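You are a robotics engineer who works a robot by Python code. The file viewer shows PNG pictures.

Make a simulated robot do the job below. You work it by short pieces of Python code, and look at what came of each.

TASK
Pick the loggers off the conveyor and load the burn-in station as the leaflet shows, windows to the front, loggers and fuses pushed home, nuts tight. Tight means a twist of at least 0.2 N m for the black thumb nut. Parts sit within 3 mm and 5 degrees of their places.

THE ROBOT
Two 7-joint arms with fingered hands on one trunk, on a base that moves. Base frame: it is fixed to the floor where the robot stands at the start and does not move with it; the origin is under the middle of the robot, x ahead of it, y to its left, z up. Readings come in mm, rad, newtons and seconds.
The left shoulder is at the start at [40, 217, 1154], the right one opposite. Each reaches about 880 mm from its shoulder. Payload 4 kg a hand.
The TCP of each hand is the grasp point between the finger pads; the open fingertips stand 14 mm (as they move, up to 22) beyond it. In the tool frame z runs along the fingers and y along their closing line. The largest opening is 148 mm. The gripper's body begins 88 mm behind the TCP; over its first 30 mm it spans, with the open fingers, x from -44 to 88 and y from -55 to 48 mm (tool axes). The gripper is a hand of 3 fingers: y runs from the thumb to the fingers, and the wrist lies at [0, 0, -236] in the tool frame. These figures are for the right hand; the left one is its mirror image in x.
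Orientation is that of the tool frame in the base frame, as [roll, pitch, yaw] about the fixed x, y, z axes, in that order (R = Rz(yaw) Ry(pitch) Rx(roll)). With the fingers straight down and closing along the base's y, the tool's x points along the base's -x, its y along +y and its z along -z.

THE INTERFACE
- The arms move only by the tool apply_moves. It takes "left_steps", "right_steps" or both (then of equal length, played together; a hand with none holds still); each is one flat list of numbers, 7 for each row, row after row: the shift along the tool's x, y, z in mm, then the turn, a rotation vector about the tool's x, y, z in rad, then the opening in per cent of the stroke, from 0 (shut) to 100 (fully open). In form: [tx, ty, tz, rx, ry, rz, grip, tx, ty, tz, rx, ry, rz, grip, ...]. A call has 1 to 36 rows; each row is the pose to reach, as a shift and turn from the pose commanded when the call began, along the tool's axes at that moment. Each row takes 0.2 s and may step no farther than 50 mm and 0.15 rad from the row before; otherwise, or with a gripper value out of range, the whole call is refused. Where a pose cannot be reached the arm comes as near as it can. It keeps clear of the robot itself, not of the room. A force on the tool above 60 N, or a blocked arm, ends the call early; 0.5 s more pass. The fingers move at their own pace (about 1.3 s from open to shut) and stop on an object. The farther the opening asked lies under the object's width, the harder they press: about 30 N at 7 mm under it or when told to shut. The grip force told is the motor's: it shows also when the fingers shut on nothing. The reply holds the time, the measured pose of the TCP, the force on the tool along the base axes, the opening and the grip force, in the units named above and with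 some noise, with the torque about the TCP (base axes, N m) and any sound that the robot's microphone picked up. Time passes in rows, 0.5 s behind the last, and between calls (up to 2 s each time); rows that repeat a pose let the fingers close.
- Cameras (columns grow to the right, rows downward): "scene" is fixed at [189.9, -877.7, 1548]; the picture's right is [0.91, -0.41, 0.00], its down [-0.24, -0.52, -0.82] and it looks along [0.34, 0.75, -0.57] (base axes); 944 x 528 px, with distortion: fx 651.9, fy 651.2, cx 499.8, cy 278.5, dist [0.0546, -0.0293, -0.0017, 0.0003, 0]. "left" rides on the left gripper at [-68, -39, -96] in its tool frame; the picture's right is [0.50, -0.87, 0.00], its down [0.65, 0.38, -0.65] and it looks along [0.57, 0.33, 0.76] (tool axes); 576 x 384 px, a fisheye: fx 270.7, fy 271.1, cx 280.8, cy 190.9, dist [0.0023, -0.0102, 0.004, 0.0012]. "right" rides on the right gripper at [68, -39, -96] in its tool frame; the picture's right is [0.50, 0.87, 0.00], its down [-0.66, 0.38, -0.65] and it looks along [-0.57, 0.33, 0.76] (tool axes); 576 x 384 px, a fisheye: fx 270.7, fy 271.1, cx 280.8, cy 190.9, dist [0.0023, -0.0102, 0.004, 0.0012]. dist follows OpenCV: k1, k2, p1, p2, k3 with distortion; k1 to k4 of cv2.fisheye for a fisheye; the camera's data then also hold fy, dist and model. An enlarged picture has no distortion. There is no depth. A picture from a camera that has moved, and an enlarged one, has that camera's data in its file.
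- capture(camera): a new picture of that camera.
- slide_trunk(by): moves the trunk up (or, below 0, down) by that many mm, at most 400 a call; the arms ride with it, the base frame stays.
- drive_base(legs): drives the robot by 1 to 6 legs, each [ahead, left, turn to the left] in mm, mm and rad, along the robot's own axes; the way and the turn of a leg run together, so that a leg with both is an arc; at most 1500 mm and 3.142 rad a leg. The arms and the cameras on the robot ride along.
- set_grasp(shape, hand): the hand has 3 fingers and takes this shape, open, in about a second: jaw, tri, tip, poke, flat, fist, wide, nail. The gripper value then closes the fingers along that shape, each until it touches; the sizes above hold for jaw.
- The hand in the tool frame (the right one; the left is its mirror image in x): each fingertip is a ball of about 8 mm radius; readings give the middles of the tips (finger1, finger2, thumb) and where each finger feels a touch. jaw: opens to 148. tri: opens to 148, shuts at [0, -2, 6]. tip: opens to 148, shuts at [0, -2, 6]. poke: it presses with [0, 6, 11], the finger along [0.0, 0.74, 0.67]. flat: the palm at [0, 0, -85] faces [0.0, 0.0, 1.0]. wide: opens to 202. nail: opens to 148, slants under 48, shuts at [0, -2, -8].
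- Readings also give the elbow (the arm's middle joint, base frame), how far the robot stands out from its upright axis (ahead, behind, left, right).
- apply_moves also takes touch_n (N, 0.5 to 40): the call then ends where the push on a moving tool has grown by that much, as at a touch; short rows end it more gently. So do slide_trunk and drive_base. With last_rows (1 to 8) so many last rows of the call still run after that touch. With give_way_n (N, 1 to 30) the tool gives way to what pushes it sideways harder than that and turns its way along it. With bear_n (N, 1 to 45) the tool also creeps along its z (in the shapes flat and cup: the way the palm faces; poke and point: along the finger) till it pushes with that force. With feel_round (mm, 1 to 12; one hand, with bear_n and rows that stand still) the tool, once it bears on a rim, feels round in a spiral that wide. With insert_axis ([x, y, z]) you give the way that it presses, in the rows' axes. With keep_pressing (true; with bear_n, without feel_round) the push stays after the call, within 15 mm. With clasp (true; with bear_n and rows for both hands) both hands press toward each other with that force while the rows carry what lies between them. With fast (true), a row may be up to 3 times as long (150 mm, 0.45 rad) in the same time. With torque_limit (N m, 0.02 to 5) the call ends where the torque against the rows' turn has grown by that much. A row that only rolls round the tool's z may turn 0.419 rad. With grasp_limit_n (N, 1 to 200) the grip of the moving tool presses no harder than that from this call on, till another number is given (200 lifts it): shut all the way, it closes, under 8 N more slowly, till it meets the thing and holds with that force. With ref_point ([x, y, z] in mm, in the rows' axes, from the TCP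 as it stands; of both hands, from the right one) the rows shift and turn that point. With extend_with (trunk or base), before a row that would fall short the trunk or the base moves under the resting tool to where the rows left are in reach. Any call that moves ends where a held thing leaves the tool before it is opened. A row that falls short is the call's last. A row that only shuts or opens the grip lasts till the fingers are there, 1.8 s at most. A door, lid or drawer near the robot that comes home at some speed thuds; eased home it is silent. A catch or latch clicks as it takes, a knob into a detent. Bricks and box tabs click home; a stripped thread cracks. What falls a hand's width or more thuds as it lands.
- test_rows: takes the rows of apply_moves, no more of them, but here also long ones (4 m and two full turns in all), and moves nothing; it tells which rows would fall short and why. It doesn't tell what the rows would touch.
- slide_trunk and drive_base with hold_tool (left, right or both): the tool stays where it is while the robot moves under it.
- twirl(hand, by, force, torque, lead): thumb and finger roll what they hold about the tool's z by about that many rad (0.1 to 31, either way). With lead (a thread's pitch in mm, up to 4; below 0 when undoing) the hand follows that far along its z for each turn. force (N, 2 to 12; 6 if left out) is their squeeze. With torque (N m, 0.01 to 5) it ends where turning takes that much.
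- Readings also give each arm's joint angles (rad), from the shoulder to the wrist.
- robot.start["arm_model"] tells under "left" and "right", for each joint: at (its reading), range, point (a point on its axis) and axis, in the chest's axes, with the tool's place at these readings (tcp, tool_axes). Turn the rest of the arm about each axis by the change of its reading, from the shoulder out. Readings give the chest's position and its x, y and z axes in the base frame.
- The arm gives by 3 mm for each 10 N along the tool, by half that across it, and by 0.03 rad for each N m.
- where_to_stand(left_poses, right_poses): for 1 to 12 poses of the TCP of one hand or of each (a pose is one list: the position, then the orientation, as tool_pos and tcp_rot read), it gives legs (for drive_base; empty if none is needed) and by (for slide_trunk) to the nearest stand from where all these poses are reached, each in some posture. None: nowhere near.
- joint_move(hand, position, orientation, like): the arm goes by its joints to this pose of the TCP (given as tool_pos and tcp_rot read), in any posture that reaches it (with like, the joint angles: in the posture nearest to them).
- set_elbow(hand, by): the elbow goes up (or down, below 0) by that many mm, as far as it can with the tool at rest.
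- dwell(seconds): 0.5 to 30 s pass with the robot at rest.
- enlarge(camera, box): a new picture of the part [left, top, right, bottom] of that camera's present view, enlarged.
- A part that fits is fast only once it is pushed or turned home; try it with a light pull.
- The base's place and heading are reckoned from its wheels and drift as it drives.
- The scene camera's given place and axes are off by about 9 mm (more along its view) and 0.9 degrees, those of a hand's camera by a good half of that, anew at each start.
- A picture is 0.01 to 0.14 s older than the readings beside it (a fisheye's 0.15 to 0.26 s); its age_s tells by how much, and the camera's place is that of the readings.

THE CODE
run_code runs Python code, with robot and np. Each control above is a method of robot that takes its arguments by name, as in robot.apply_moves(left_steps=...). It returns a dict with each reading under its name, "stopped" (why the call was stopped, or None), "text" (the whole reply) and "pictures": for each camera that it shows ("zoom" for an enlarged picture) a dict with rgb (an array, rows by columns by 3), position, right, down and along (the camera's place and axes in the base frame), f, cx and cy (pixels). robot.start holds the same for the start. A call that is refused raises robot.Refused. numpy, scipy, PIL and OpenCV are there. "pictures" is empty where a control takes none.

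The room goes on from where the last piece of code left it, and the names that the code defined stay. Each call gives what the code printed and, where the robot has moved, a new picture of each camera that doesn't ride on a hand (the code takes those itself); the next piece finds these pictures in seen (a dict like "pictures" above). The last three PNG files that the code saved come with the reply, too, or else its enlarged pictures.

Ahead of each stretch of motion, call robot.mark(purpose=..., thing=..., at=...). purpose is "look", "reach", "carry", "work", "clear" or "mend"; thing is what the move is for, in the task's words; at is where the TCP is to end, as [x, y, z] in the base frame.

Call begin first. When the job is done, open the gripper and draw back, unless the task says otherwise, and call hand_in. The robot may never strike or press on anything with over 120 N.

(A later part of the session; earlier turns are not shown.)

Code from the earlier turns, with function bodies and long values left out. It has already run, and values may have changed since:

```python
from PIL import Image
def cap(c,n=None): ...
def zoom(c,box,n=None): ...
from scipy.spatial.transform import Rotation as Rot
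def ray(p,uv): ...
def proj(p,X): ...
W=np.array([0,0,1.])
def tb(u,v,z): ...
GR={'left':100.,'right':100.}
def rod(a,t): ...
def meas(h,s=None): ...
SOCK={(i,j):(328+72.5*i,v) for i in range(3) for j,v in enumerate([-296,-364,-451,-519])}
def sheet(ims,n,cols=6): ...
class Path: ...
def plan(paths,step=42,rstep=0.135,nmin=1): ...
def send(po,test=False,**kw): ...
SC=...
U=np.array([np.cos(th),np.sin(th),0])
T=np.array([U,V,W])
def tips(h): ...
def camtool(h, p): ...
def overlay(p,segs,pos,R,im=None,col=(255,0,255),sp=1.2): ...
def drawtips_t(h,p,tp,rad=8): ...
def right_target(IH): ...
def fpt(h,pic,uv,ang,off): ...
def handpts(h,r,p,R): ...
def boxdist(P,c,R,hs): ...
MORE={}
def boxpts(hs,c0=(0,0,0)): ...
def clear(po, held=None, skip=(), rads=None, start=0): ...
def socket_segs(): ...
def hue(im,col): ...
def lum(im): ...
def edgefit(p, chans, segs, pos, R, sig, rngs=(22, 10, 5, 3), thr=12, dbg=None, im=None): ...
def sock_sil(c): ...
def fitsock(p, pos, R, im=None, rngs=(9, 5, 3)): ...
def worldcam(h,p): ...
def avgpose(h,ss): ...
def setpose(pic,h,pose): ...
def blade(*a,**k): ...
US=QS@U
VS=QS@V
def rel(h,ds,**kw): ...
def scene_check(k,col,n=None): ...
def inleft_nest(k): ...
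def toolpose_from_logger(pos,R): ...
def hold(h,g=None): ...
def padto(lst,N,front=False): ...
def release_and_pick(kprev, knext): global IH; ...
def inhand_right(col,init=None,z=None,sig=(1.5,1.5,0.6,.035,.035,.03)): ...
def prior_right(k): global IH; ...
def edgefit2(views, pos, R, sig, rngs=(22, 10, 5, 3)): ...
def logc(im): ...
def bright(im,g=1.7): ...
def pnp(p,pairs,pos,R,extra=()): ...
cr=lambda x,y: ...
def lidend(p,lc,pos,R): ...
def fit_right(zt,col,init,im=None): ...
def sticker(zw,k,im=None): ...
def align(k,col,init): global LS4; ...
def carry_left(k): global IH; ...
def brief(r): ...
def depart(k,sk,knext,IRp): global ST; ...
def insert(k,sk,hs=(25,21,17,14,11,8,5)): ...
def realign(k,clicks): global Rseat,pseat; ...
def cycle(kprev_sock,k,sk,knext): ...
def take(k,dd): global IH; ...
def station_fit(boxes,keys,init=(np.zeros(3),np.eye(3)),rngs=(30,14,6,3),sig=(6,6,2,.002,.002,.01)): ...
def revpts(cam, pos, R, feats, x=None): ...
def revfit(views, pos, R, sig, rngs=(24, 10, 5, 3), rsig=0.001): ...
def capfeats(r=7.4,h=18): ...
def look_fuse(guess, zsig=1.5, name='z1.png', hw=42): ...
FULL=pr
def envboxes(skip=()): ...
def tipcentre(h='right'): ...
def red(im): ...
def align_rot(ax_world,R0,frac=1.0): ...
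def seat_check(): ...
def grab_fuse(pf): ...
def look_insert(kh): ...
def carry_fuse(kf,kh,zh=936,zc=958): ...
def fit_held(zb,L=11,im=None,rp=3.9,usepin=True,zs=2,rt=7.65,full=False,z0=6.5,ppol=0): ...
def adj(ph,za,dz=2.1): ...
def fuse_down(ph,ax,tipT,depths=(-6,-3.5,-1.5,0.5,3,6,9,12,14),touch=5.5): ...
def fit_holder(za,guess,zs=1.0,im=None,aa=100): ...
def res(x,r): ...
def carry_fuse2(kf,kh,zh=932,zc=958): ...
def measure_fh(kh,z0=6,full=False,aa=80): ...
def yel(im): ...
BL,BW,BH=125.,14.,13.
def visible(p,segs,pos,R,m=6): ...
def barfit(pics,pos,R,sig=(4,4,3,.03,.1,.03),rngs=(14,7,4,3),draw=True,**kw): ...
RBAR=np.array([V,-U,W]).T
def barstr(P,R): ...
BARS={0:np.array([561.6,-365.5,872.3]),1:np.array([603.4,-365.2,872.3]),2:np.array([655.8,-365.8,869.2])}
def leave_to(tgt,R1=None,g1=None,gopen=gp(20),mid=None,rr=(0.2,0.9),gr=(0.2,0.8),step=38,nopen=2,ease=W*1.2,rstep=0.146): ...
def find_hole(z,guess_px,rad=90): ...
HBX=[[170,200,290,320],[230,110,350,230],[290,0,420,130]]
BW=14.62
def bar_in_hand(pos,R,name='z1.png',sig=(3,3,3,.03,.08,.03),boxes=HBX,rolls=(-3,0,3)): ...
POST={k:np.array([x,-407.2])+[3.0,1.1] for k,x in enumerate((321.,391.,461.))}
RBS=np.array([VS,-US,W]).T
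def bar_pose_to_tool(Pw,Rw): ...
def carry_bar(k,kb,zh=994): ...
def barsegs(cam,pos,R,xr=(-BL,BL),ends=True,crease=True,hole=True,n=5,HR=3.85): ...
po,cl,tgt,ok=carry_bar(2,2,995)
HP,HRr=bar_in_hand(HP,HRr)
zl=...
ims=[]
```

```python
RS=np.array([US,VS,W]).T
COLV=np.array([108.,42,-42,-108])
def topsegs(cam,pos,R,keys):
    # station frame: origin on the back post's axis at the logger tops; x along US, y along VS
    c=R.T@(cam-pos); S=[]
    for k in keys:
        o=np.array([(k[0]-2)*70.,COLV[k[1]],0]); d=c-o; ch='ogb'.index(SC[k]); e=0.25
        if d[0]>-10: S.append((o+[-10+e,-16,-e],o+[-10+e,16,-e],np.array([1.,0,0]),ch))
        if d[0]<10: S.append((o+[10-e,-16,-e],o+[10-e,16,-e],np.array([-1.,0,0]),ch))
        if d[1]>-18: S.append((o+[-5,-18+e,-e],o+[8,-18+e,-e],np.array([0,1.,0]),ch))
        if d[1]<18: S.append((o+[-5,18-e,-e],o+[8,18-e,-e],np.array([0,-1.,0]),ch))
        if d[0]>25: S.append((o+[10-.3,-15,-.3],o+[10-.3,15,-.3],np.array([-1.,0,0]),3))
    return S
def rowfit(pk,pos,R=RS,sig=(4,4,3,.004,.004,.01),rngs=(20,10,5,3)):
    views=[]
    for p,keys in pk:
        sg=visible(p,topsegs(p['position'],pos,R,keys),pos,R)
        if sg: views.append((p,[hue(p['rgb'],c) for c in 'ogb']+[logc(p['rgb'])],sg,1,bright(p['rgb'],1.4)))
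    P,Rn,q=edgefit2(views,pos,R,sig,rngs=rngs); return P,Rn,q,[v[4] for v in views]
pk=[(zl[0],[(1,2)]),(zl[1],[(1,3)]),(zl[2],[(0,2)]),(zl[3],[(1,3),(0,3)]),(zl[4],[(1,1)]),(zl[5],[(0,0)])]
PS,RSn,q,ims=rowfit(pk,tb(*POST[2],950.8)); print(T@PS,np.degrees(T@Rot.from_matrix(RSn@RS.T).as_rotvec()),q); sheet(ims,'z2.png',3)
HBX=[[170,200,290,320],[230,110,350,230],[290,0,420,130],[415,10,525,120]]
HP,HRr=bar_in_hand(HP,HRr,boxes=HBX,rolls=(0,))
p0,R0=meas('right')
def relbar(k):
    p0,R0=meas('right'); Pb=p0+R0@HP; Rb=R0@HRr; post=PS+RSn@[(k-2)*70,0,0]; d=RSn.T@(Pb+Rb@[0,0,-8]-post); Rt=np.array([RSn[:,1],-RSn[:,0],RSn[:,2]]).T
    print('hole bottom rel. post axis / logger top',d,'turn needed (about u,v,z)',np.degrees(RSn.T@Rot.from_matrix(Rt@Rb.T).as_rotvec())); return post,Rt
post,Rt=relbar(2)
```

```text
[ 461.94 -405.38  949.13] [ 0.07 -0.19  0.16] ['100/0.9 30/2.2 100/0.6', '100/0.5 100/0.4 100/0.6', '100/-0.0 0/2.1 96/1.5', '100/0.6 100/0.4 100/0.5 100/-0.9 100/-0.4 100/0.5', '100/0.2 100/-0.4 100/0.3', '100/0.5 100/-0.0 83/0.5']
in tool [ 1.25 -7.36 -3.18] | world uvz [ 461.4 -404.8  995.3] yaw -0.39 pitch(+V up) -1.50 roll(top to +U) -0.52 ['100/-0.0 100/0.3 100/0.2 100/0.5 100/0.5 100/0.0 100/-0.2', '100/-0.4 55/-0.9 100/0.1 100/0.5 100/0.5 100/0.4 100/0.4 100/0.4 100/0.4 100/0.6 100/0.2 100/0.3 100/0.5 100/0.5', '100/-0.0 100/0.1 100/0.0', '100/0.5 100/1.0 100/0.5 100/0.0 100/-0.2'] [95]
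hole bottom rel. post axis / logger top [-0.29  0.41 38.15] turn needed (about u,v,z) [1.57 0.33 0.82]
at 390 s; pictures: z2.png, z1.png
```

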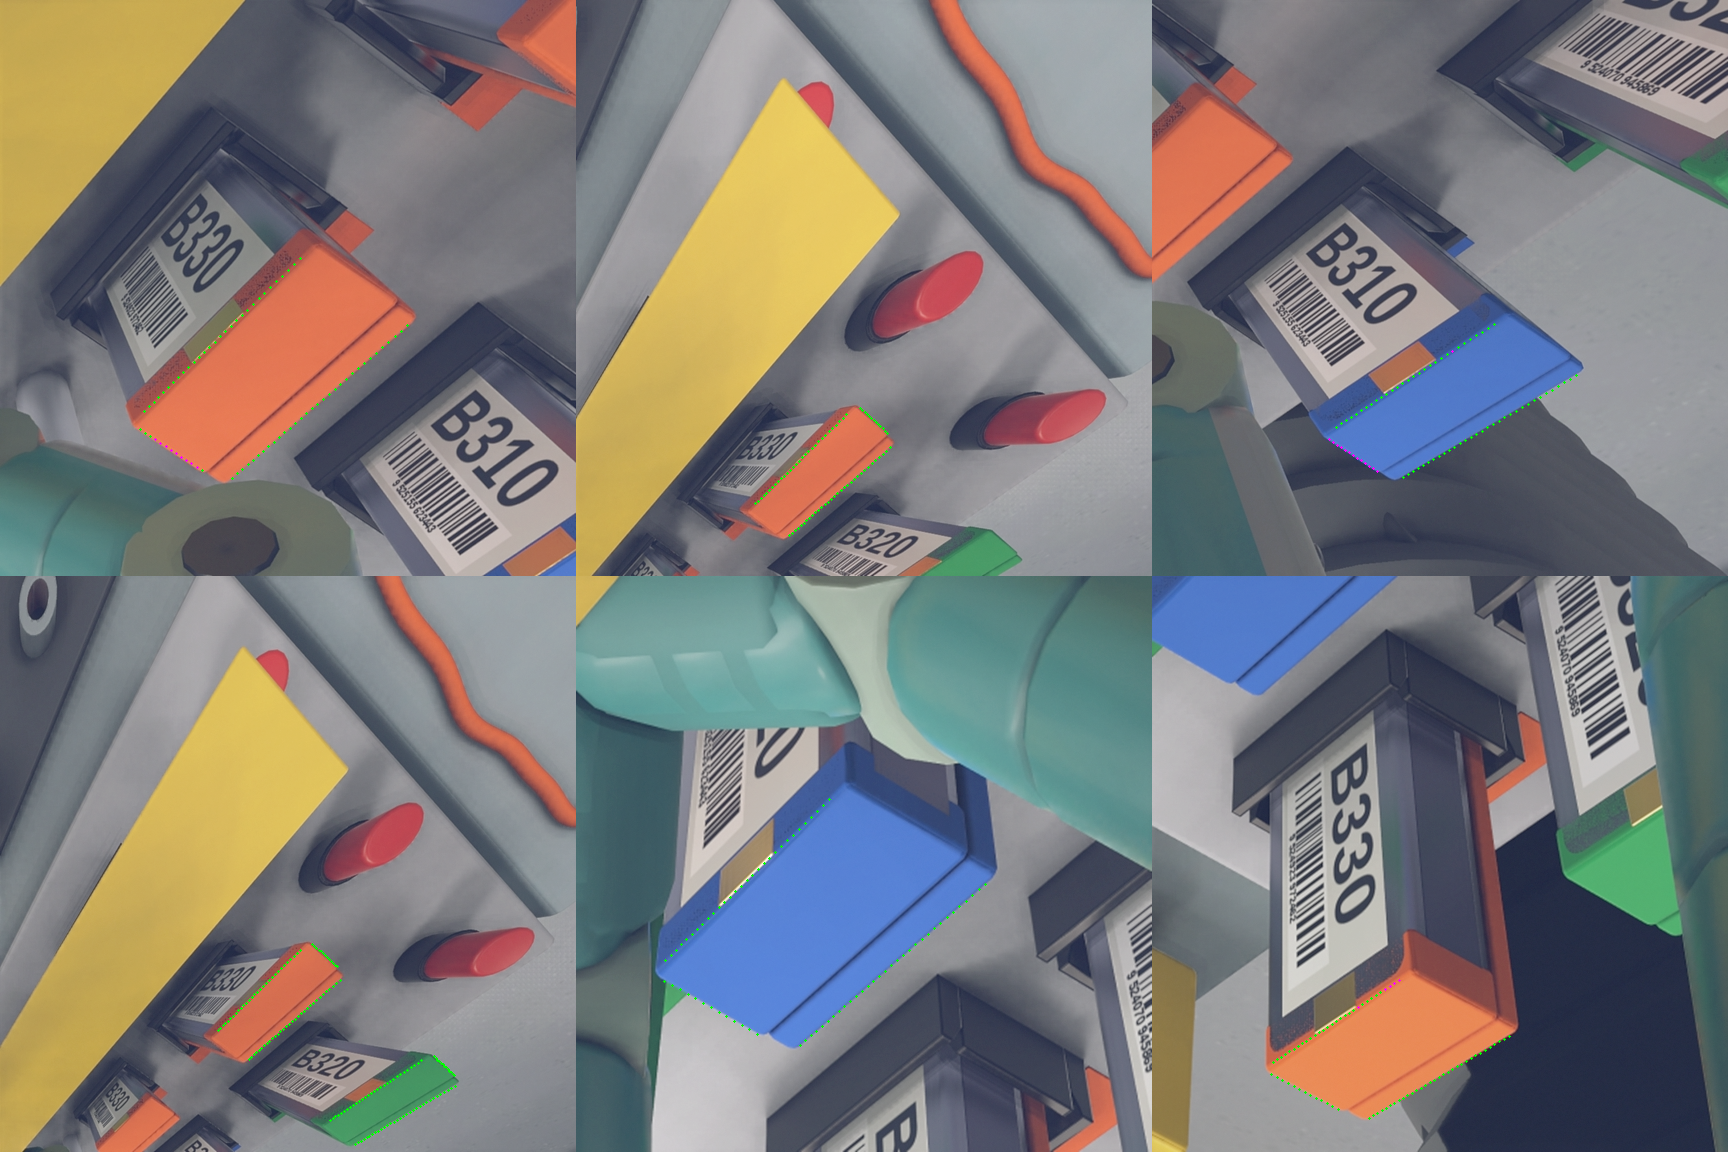

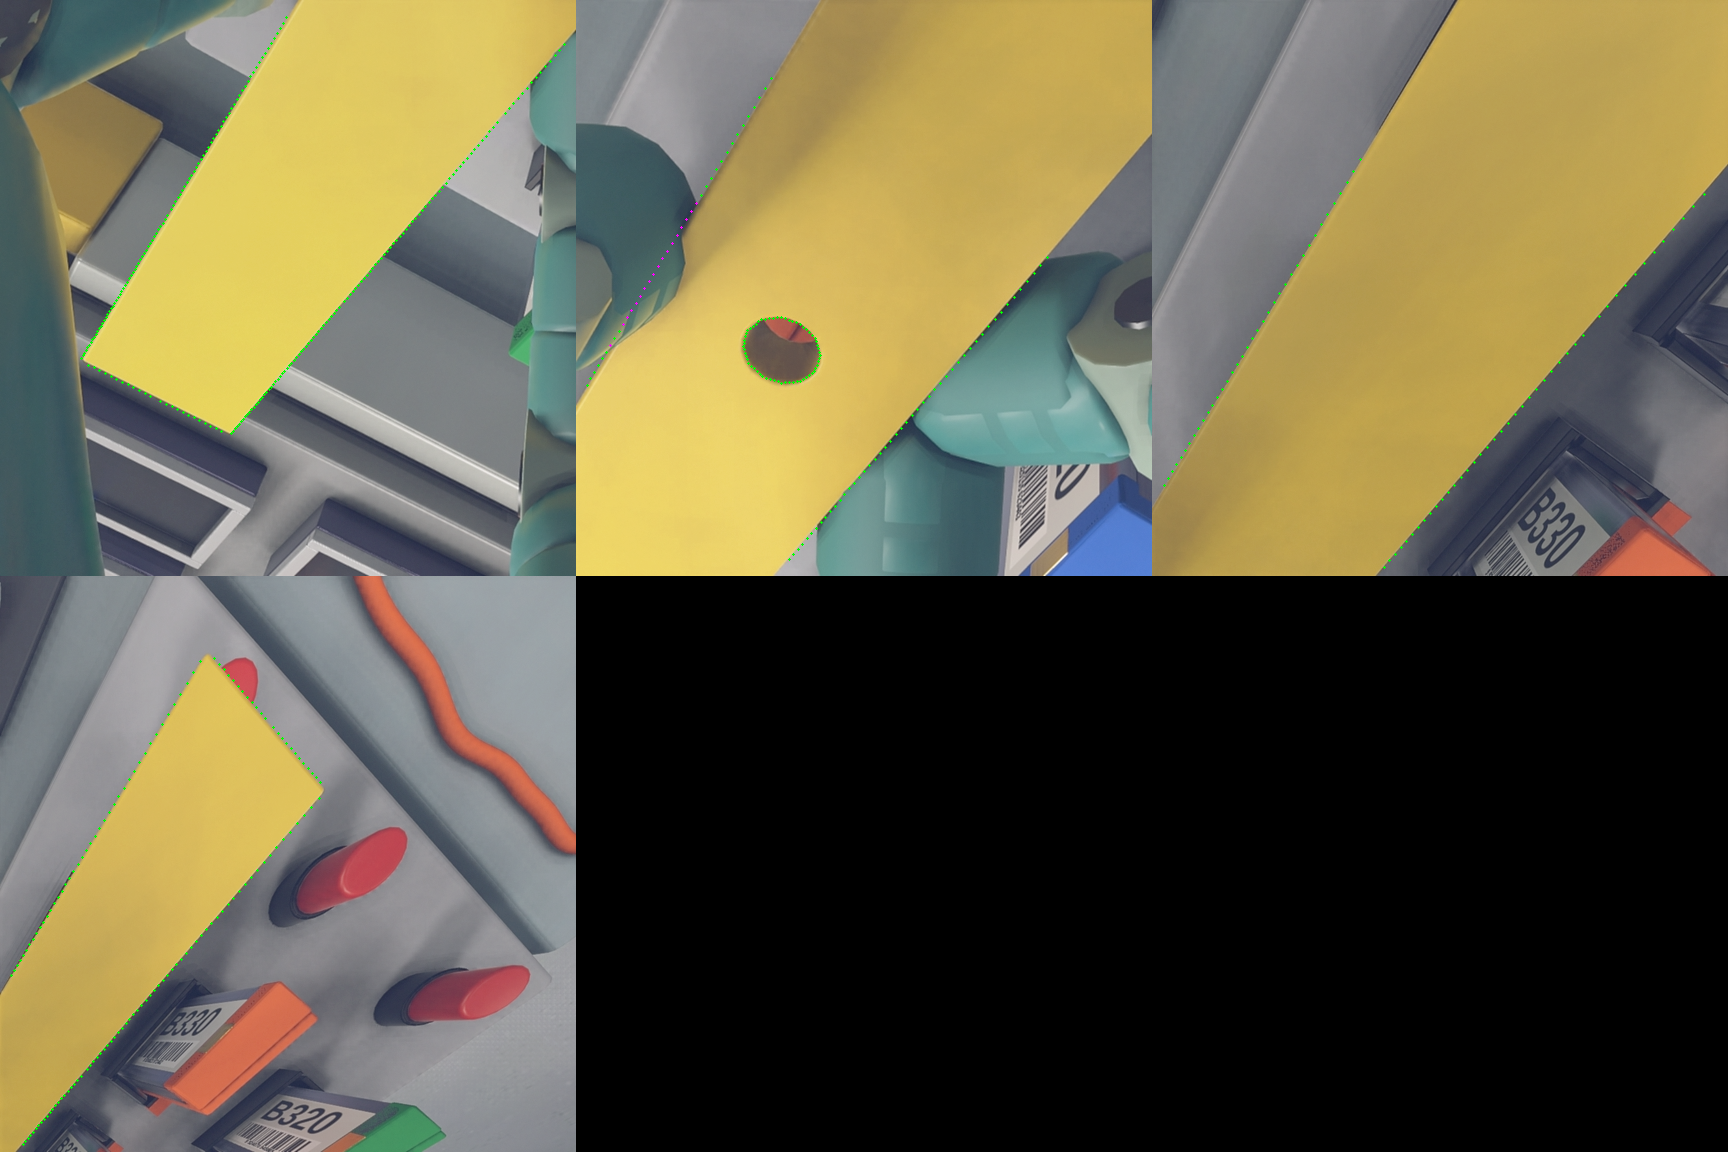

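```python
def bar_at(post,Rt,h,off=(0,0)):
    R=Rt@HRr.T; Pw=post+RSn@[off[0],off[1],h+8]; return (Pw-R@HP,R,GR['right'])
def autoboxes(keys,pos,R,hw=45):
    full=worldcam('right',dict(FULL)); out=[]
    for k in keys:
        X=pos+R@[(k[0]-2)*70.,COLV[k[1]],0]; c=proj(full,X)[0]; c=np.clip(c,[hw,hw],[576-hw,384-hw])
        z=worldcam('right',zoom('right',[c[0]-hw,c[1]-hw,c[0]+hw,c[1]+hw])); out.append((z,[k]))
    return out
def remeasure(k,keys):
    global PS,RSn,HP,HRr
    pk=autoboxes(keys,PS,RSn)
    PS,RSn,q,ims=rowfit(pk,PS,RS,rngs=(24,12,6,3)); print('station',T@PS,np.degrees(T@Rot.from_matrix(RSn@RS.T).as_rotvec()),q); sheet(ims,'z2.png',3)
    HP,HRr=bar_in_hand(HP,HRr,boxes=HBX,rolls=(0,)); return relbar(k)
p0,R0=meas('right'); e=bar_at(post,Rt,24.7); m=((p0+e[0])/2,R0@Rot.from_rotvec(Rot.from_matrix(R0.T@e[1]).as_rotvec()*0.7).as_matrix(),e[2])
r=send({'right':[m,e]})
KEYS=[(1,2),(1,3),(0,2),(0,3),(1,1),(0,0)]
post,Rt=remeasure(2,KEYS)
```

```text
t=390.5 stopped=None
 L [ 384.6 -109.3 1140.5] F=[-0.8 -0.2 -0.3] open=54.7 gf=0.1 margin=0.46
 R [ 454.8 -403.7  978.2] F=[ 0.4  0.1 -0.9] open=36.1 gf=21.9 margin=0.44
station [ 460.58 -404.56  949.41] [ 0.25 -0.09  0.12] ['71/0.8 0/9.0 100/0.6', '100/0.7 100/0.4 83/1.7', '100/0.4 23/2.3 80/1.4', '100/-0.6 100/-0.2 100/0.3', '100/0.5 100/-0.3 100/0.2', '100/0.3 100/0.0 70/1.2']
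in tool [ 1.23 -7.36 -3.19] | world uvz [ 461.3 -405.   982.9] yaw 0.13 pitch(+V up) 0.18 roll(top to +U) -0.22 ['100/0.0 100/0.3 100/0.2 100/0.6 100/0.5 100/-0.0 100/-0.2', '100/-0.3 55/-1.0 100/0.1 100/0.5 100/0.5 100/0.7 100/0.3 100/0.5 100/0.5 100/0.5 100/0.3 100/0.5 100/0.5 100/0.5', '100/-0.1 100/0.1 100/-0.0', '100/0.5 100/1.0 100/0.5 100/-0.0 100/-0.2'] [95]
hole bottom rel. post axis / logger top [ 0.74 -0.33 25.5 ] turn needed (about u,v,z) [0.07 0.12 0.28]
at 390 s; pictures: scene, z2.png, z1.png
```

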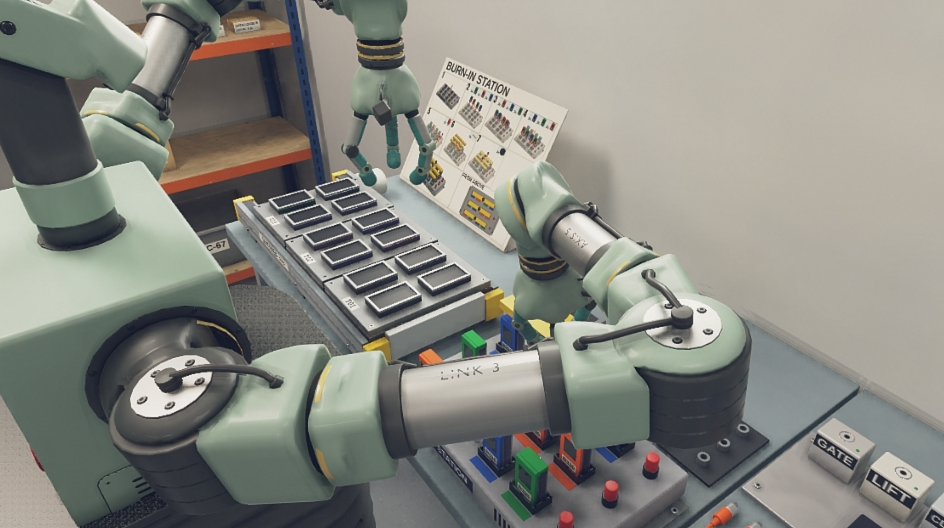

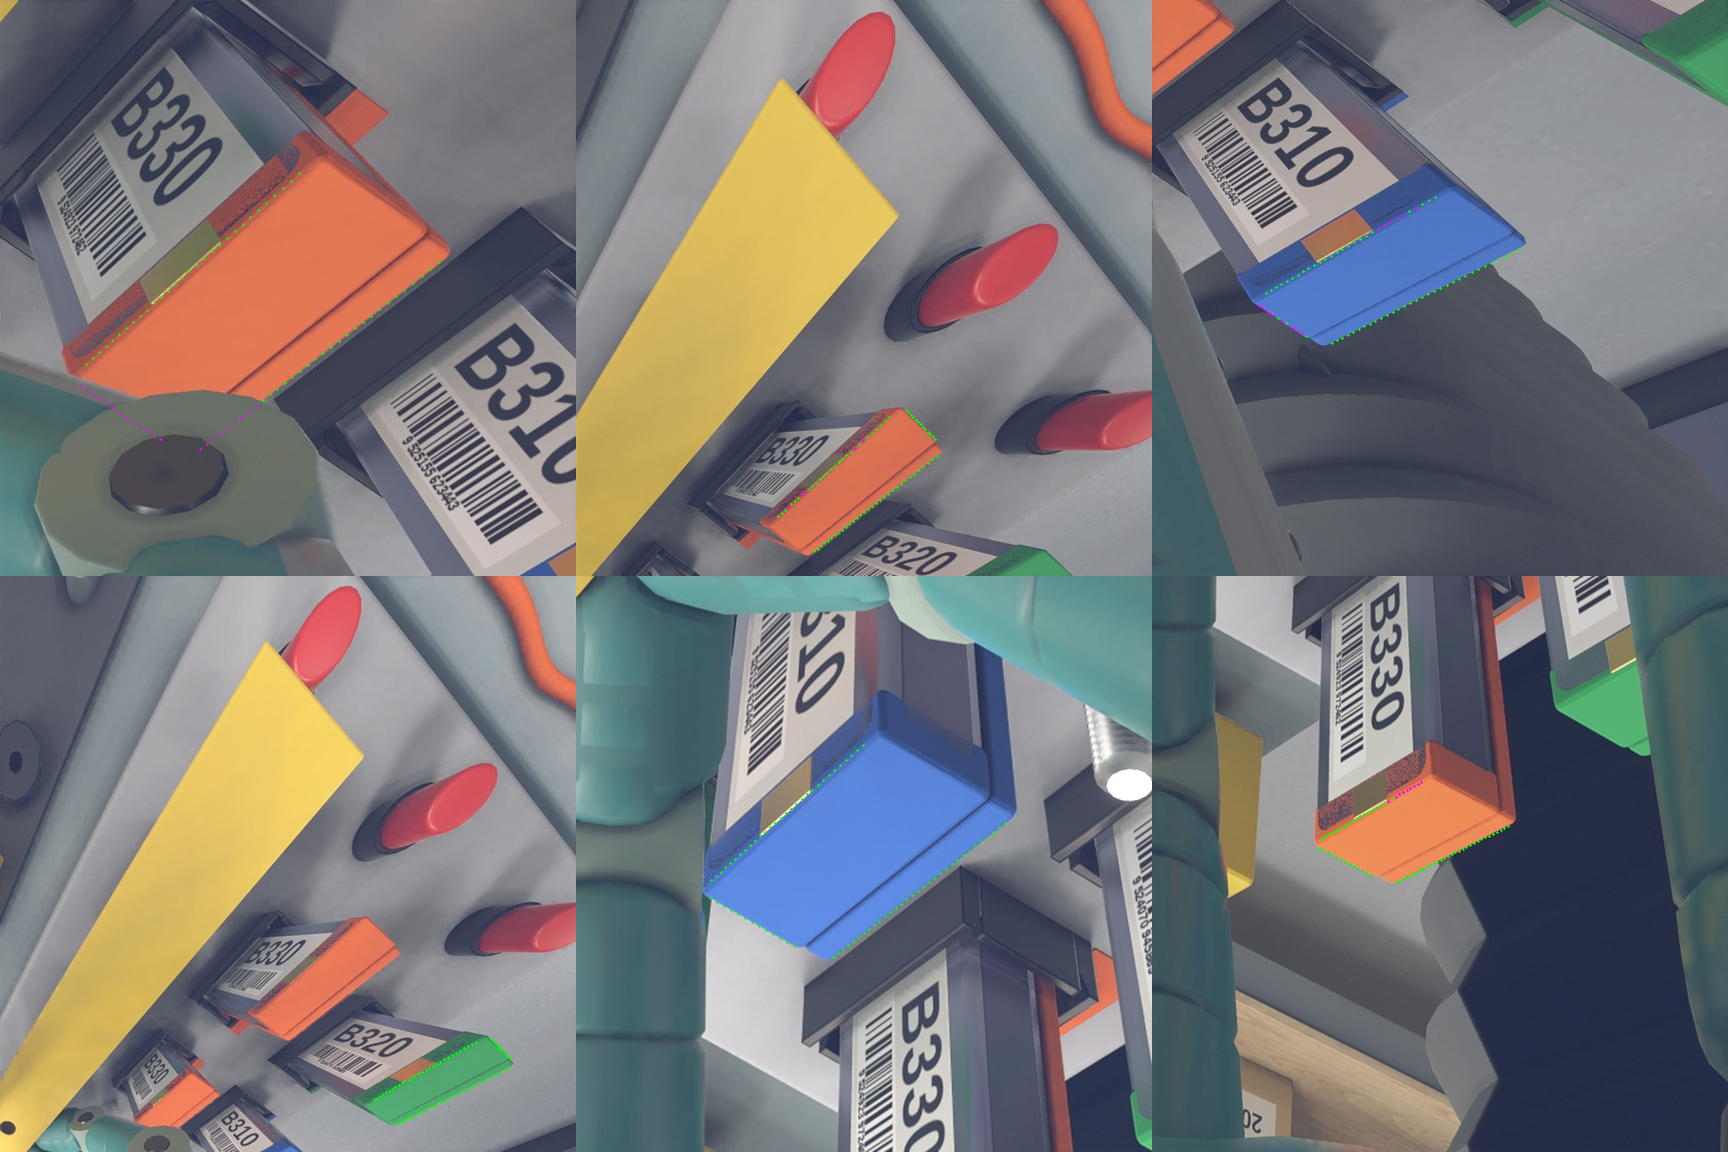

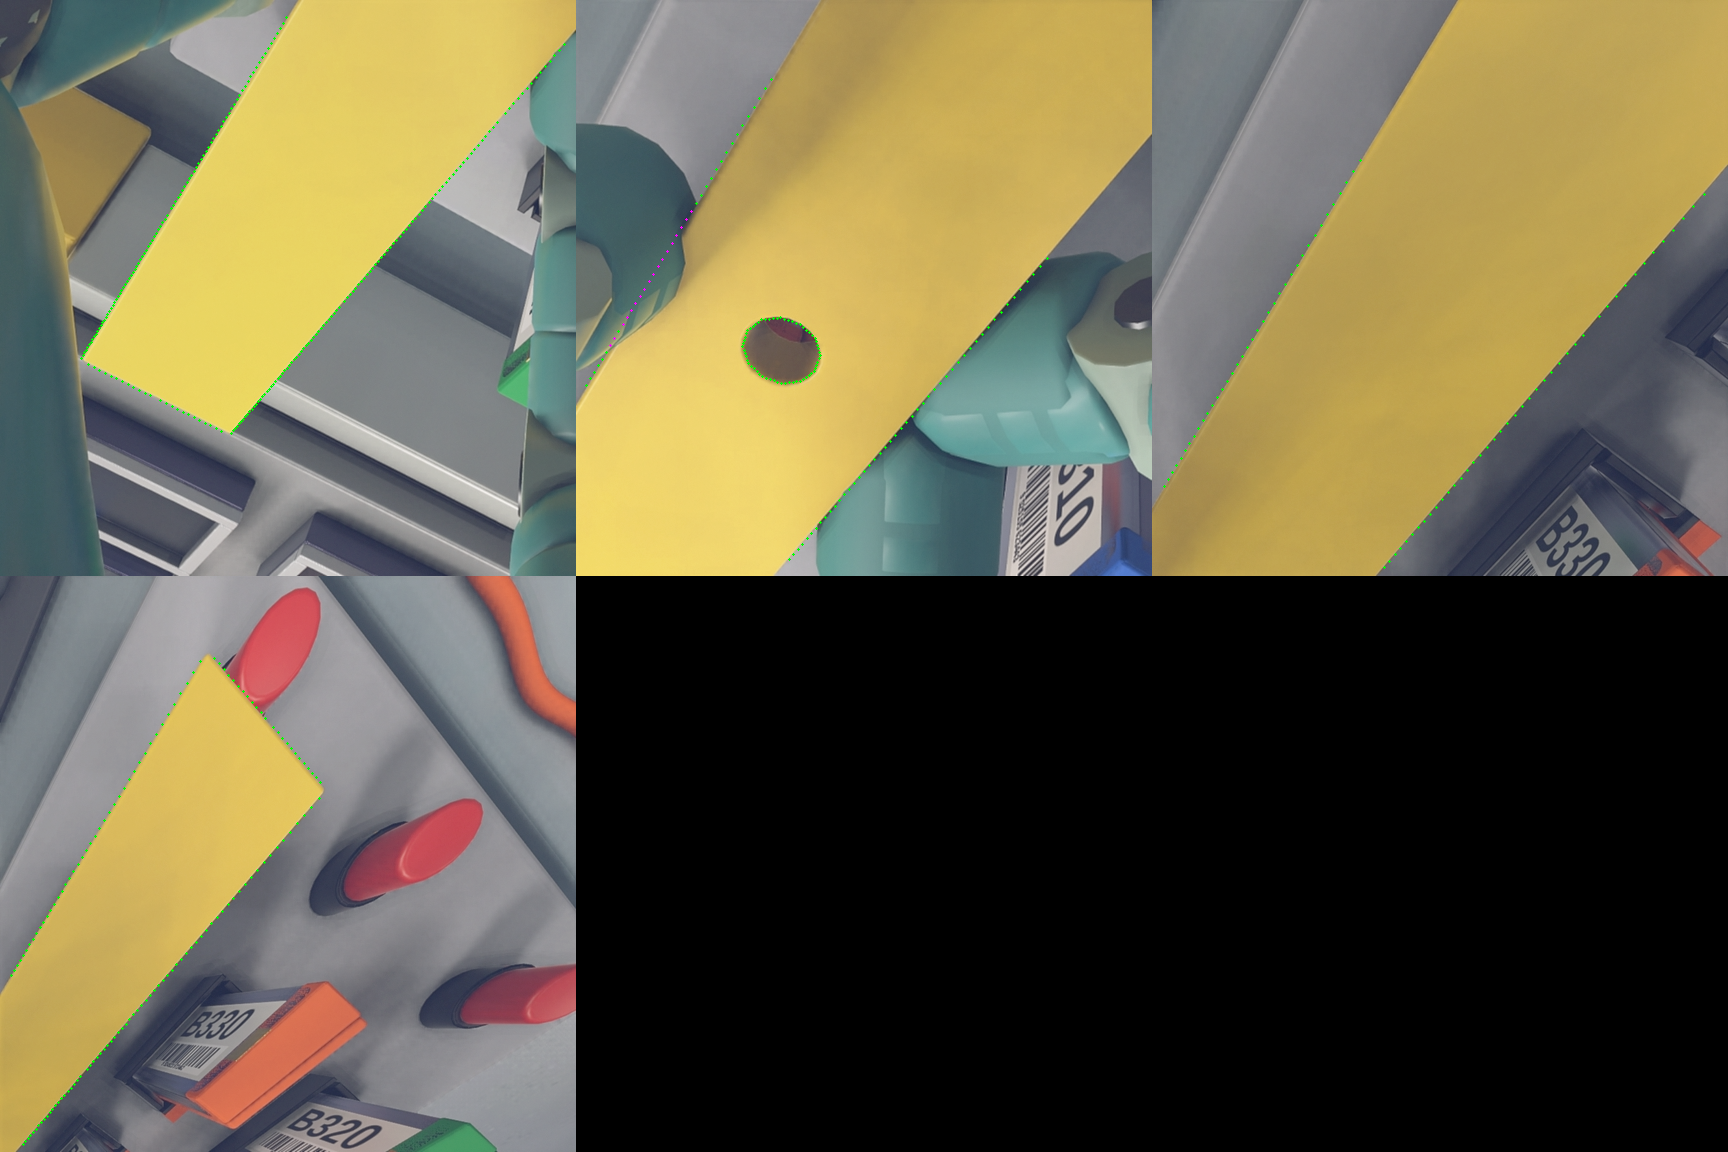

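```python
pk=autoboxes([(1,1)],PS,RSn); zp=pk[0][0]
for h in (19.7,20.7,21.7):
    o,d=ray(zp,(552,209)); o=RSn.T@(o-PS); d=RSn.T@d; print(h,o+d*(h-o[2])/d[2])
c=proj(worldcam('right',dict(FULL)),PS+RSn@[-70,0,16])[0]; zq=worldcam('right',zoom('right',[c[0]-32,c[1]-32,c[0]+32,c[1]+32]))
im=bright(zq['rgb'],1.2); an=np.linspace(0,2*np.pi,25)
for rr_,h in((2.0,20.7),(2.5,20.0),(2.5,10)):
    pts=np.c_[rr_*np.cos(an)-70,rr_*np.sin(an),0*an+h]; im=overlay(zq,list(zip(pts,pts[1:])),PS,RSn,im,(255,0,255),0.2)
Image.fromarray(im).save('z1.png')
```

```text
19.7 [-72.38   1.19  19.7 ]
20.7 [-71.62   0.55  20.7 ]
21.7 [-70.86  -0.08  21.7 ]
at 390 s; pictures: z1.png
```

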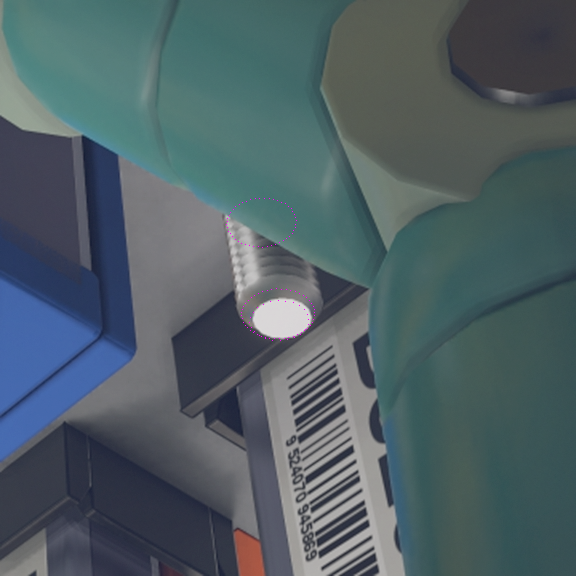

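```python
robot.mark(purpose='carry',thing='yellow bar',at=[float(x) for x in bar_at(post,Rt,0)[0]])
po={'right':[bar_at(post,Rt,h,(-0.4,0)) for h in (23,19,14,9,5,2,-1,-4)]}
r=send(po,touch_n=4); tips('right')
post,Rt=remeasure(2,[(1,2),(1,3),(0,2),(0,3),(1,1),(0,0)])
```

```text
t=392.8 stopped=stopped in row 8 (right hand): the force on the tool changed by as much as was asked; the commanded pose now lies on the row's line, as far along as the tool got
 L [ 385.  -109.3 1140.2] F=[0.6 0.7 0. ] open=54.7 gf=0.0 margin=0.45
 R [ 454.5 -403.4  952.2] F=[-0.1 -0.7 -1.4] open=36.1 gf=22.1 margin=0.43
right tips [[5.7, 10.7, -1.0], [-7.3, 10.9, -0.1], [-0.5, -28.1, 5.7]] {'right_touch': [[4.9, 6.9, 0.7], [-6.2, 7.4, 1.2], [0.0, -23.7, 3.8]]}
station [ 461.48 -405.84  949.23] [ 0.37 -0.    0.13] ['71/1.0 0/9.0 60/0.7', '100/0.8 100/0.0 43/2.3', '100/0.5 0/2.7 100/1.4', '100/-0.1 100/0.2', '100/0.9 76/-0.4 96/0.5', '100/-0.6 100/0.2 60/-1.3']
in tool [ 1.03 -7.59 -3.55] | world uvz [ 461.2 -404.4  957.3] yaw 0.81 pitch(+V up) -0.07 roll(top to +U) 0.21 ['100/0.2 100/0.2 100/0.1 100/0.7 100/0.5 100/-0.0 100/-0.1', '100/-0.5 100/-0.3 47/-1.7 50/2.0 0/3.5 66/1.0 50/-0.5 50/1.6 83/-0.0 83/-1.3 50/2.2 100/0.9 100/1.0 100/-0.5 50/0.2', '100/-0.1 100/-0.0 100/-0.7', '100/0.5 100/0.5 100/0.5 100/0.1 100/-0.1'] [78]
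hole bottom rel. post axis / logger top [-0.31  1.43  0.06] turn needed (about u,v,z) [ 0.44 -0.22 -0.39]
at 393 s; pictures: scene, z2.png, z1.png
```

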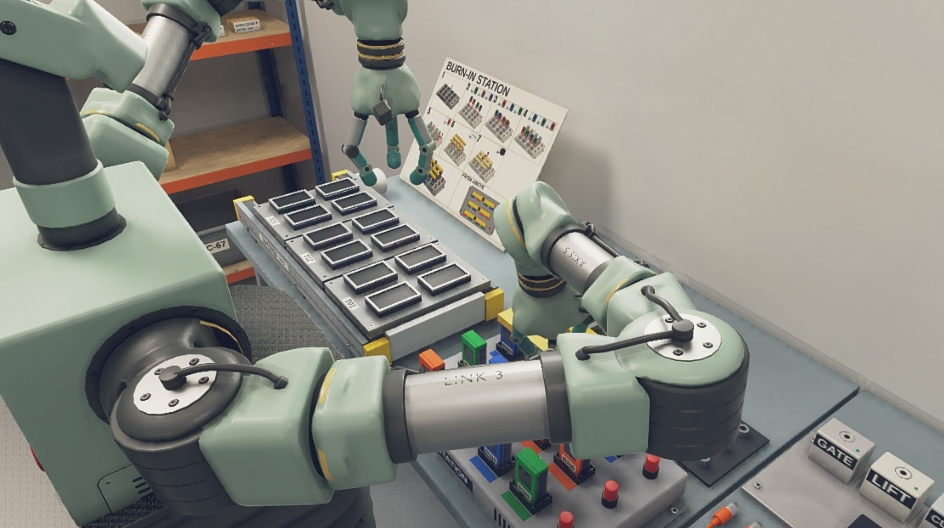

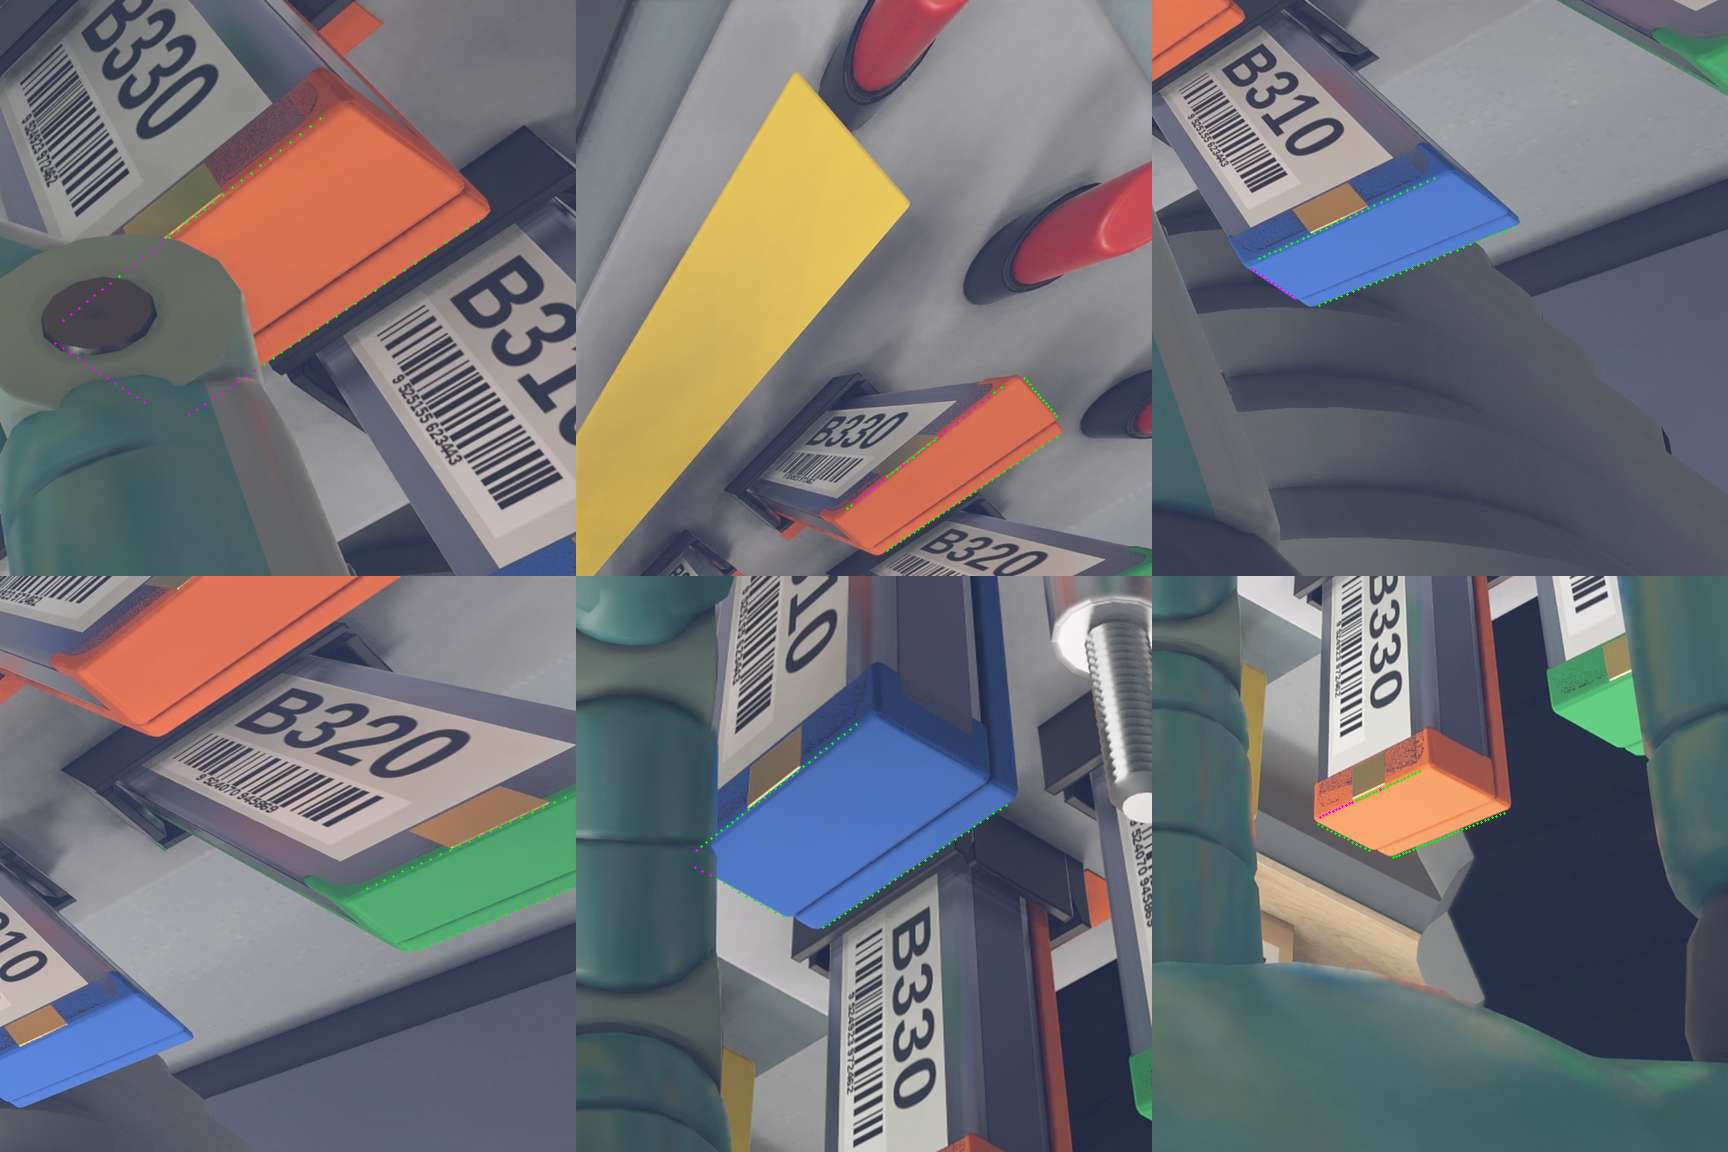

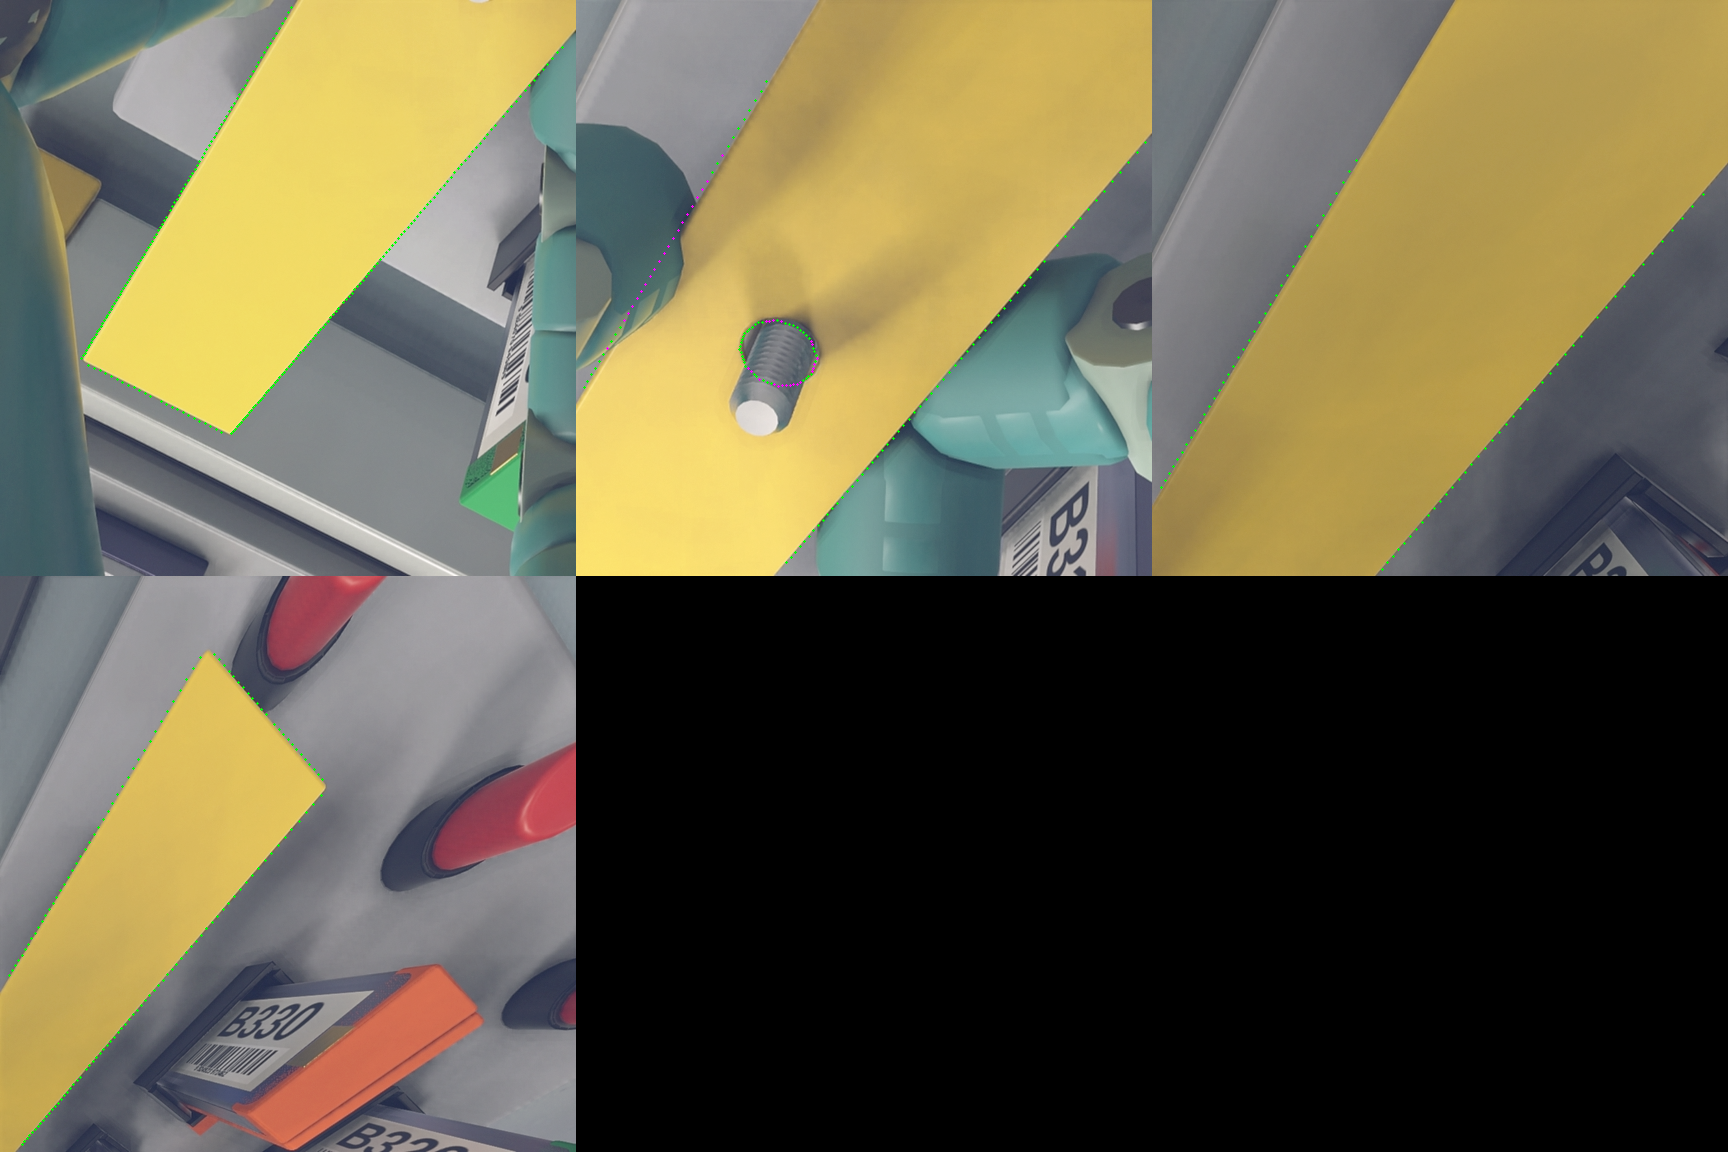

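```python
zt=[worldcam('right',zoom('right',b)) for b in [[90,60,230,200],[120,0,260,140]]]
BARS[1]=np.array([597.5,-364.8,872.8]); BARS[0]=np.array([558.5,-364.8,872.8]); ims=[]
for k in (1,0):
    P,R,q,im=barfit(zt,tb(*BARS[k]),rod(W,0.006)@RBAR,sig=(4,4,1,.002,.002,.02),rngs=(12,7,4,3)); print(barstr(P,R),q); ims+=im
sheet(ims,'z1.png',2)
```

```text
uvz [ 595.8 -364.3  871.1] yaw 0.21 pitch(+V up) 0.07 roll(top to +U) -0.10 ['100/-0.7 100/0.2 100/-0.5 100/0.3 100/-0.0 100/-0.5 100/0.4 100/0.2 77/0.1 62/0.4 100/-0.0 100/0.2 25/0.1 100/-0.2 100/0.1 100/0.1 100/0.1 100/0.0 100/-0.1 100/-0.2 100/-0.1 100/-0.3 100/-0.2 100/-0.0 100/-0.2', '87/-1.0 100/0.1 100/-0.1 100/-0.5 100/0.3 100/0.1 100/-0.5 100/0.4 100/0.2 100/0.3 100/-0.3 100/-0.0 100/0.1 100/-0.0 100/-0.0 100/-0.1 100/0.0 100/-0.3 100/-0.4 100/-0.3 100/-0.1 100/-0.4']
uvz [ 558.4 -364.6  871. ] yaw 0.40 pitch(+V up) 0.02 roll(top to +U) -0.13 ['100/-0.8 100/0.3 100/-0.2 100/-0.4 100/0.4 100/0.2 100/-0.5 100/0.5 100/0.3 14/-0.4 10/0.7 45/0.3 0/9.0 0/9.0 100/-0.1 100/0.1 100/0.2 100/0.1 100/-0.2 100/-0.1 100/0.0 100/-0.3 100/-0.1 100/-0.0 100/0.1 100/-0.3', '90/-1.5 100/0.3 100/-0.2 100/-0.8 100/0.3 100/-0.2 100/-0.4 100/0.5 100/0.3 100/-0.4 100/0.5 100/0.3 100/-0.3 100/0.1 100/0.2 100/0.0 100/-0.2 100/-0.0 100/0.1 100/0.0 100/-0.1 100/-0.5 100/-0.1 100/-0.3']
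at 393 s; pictures: z1.png
```

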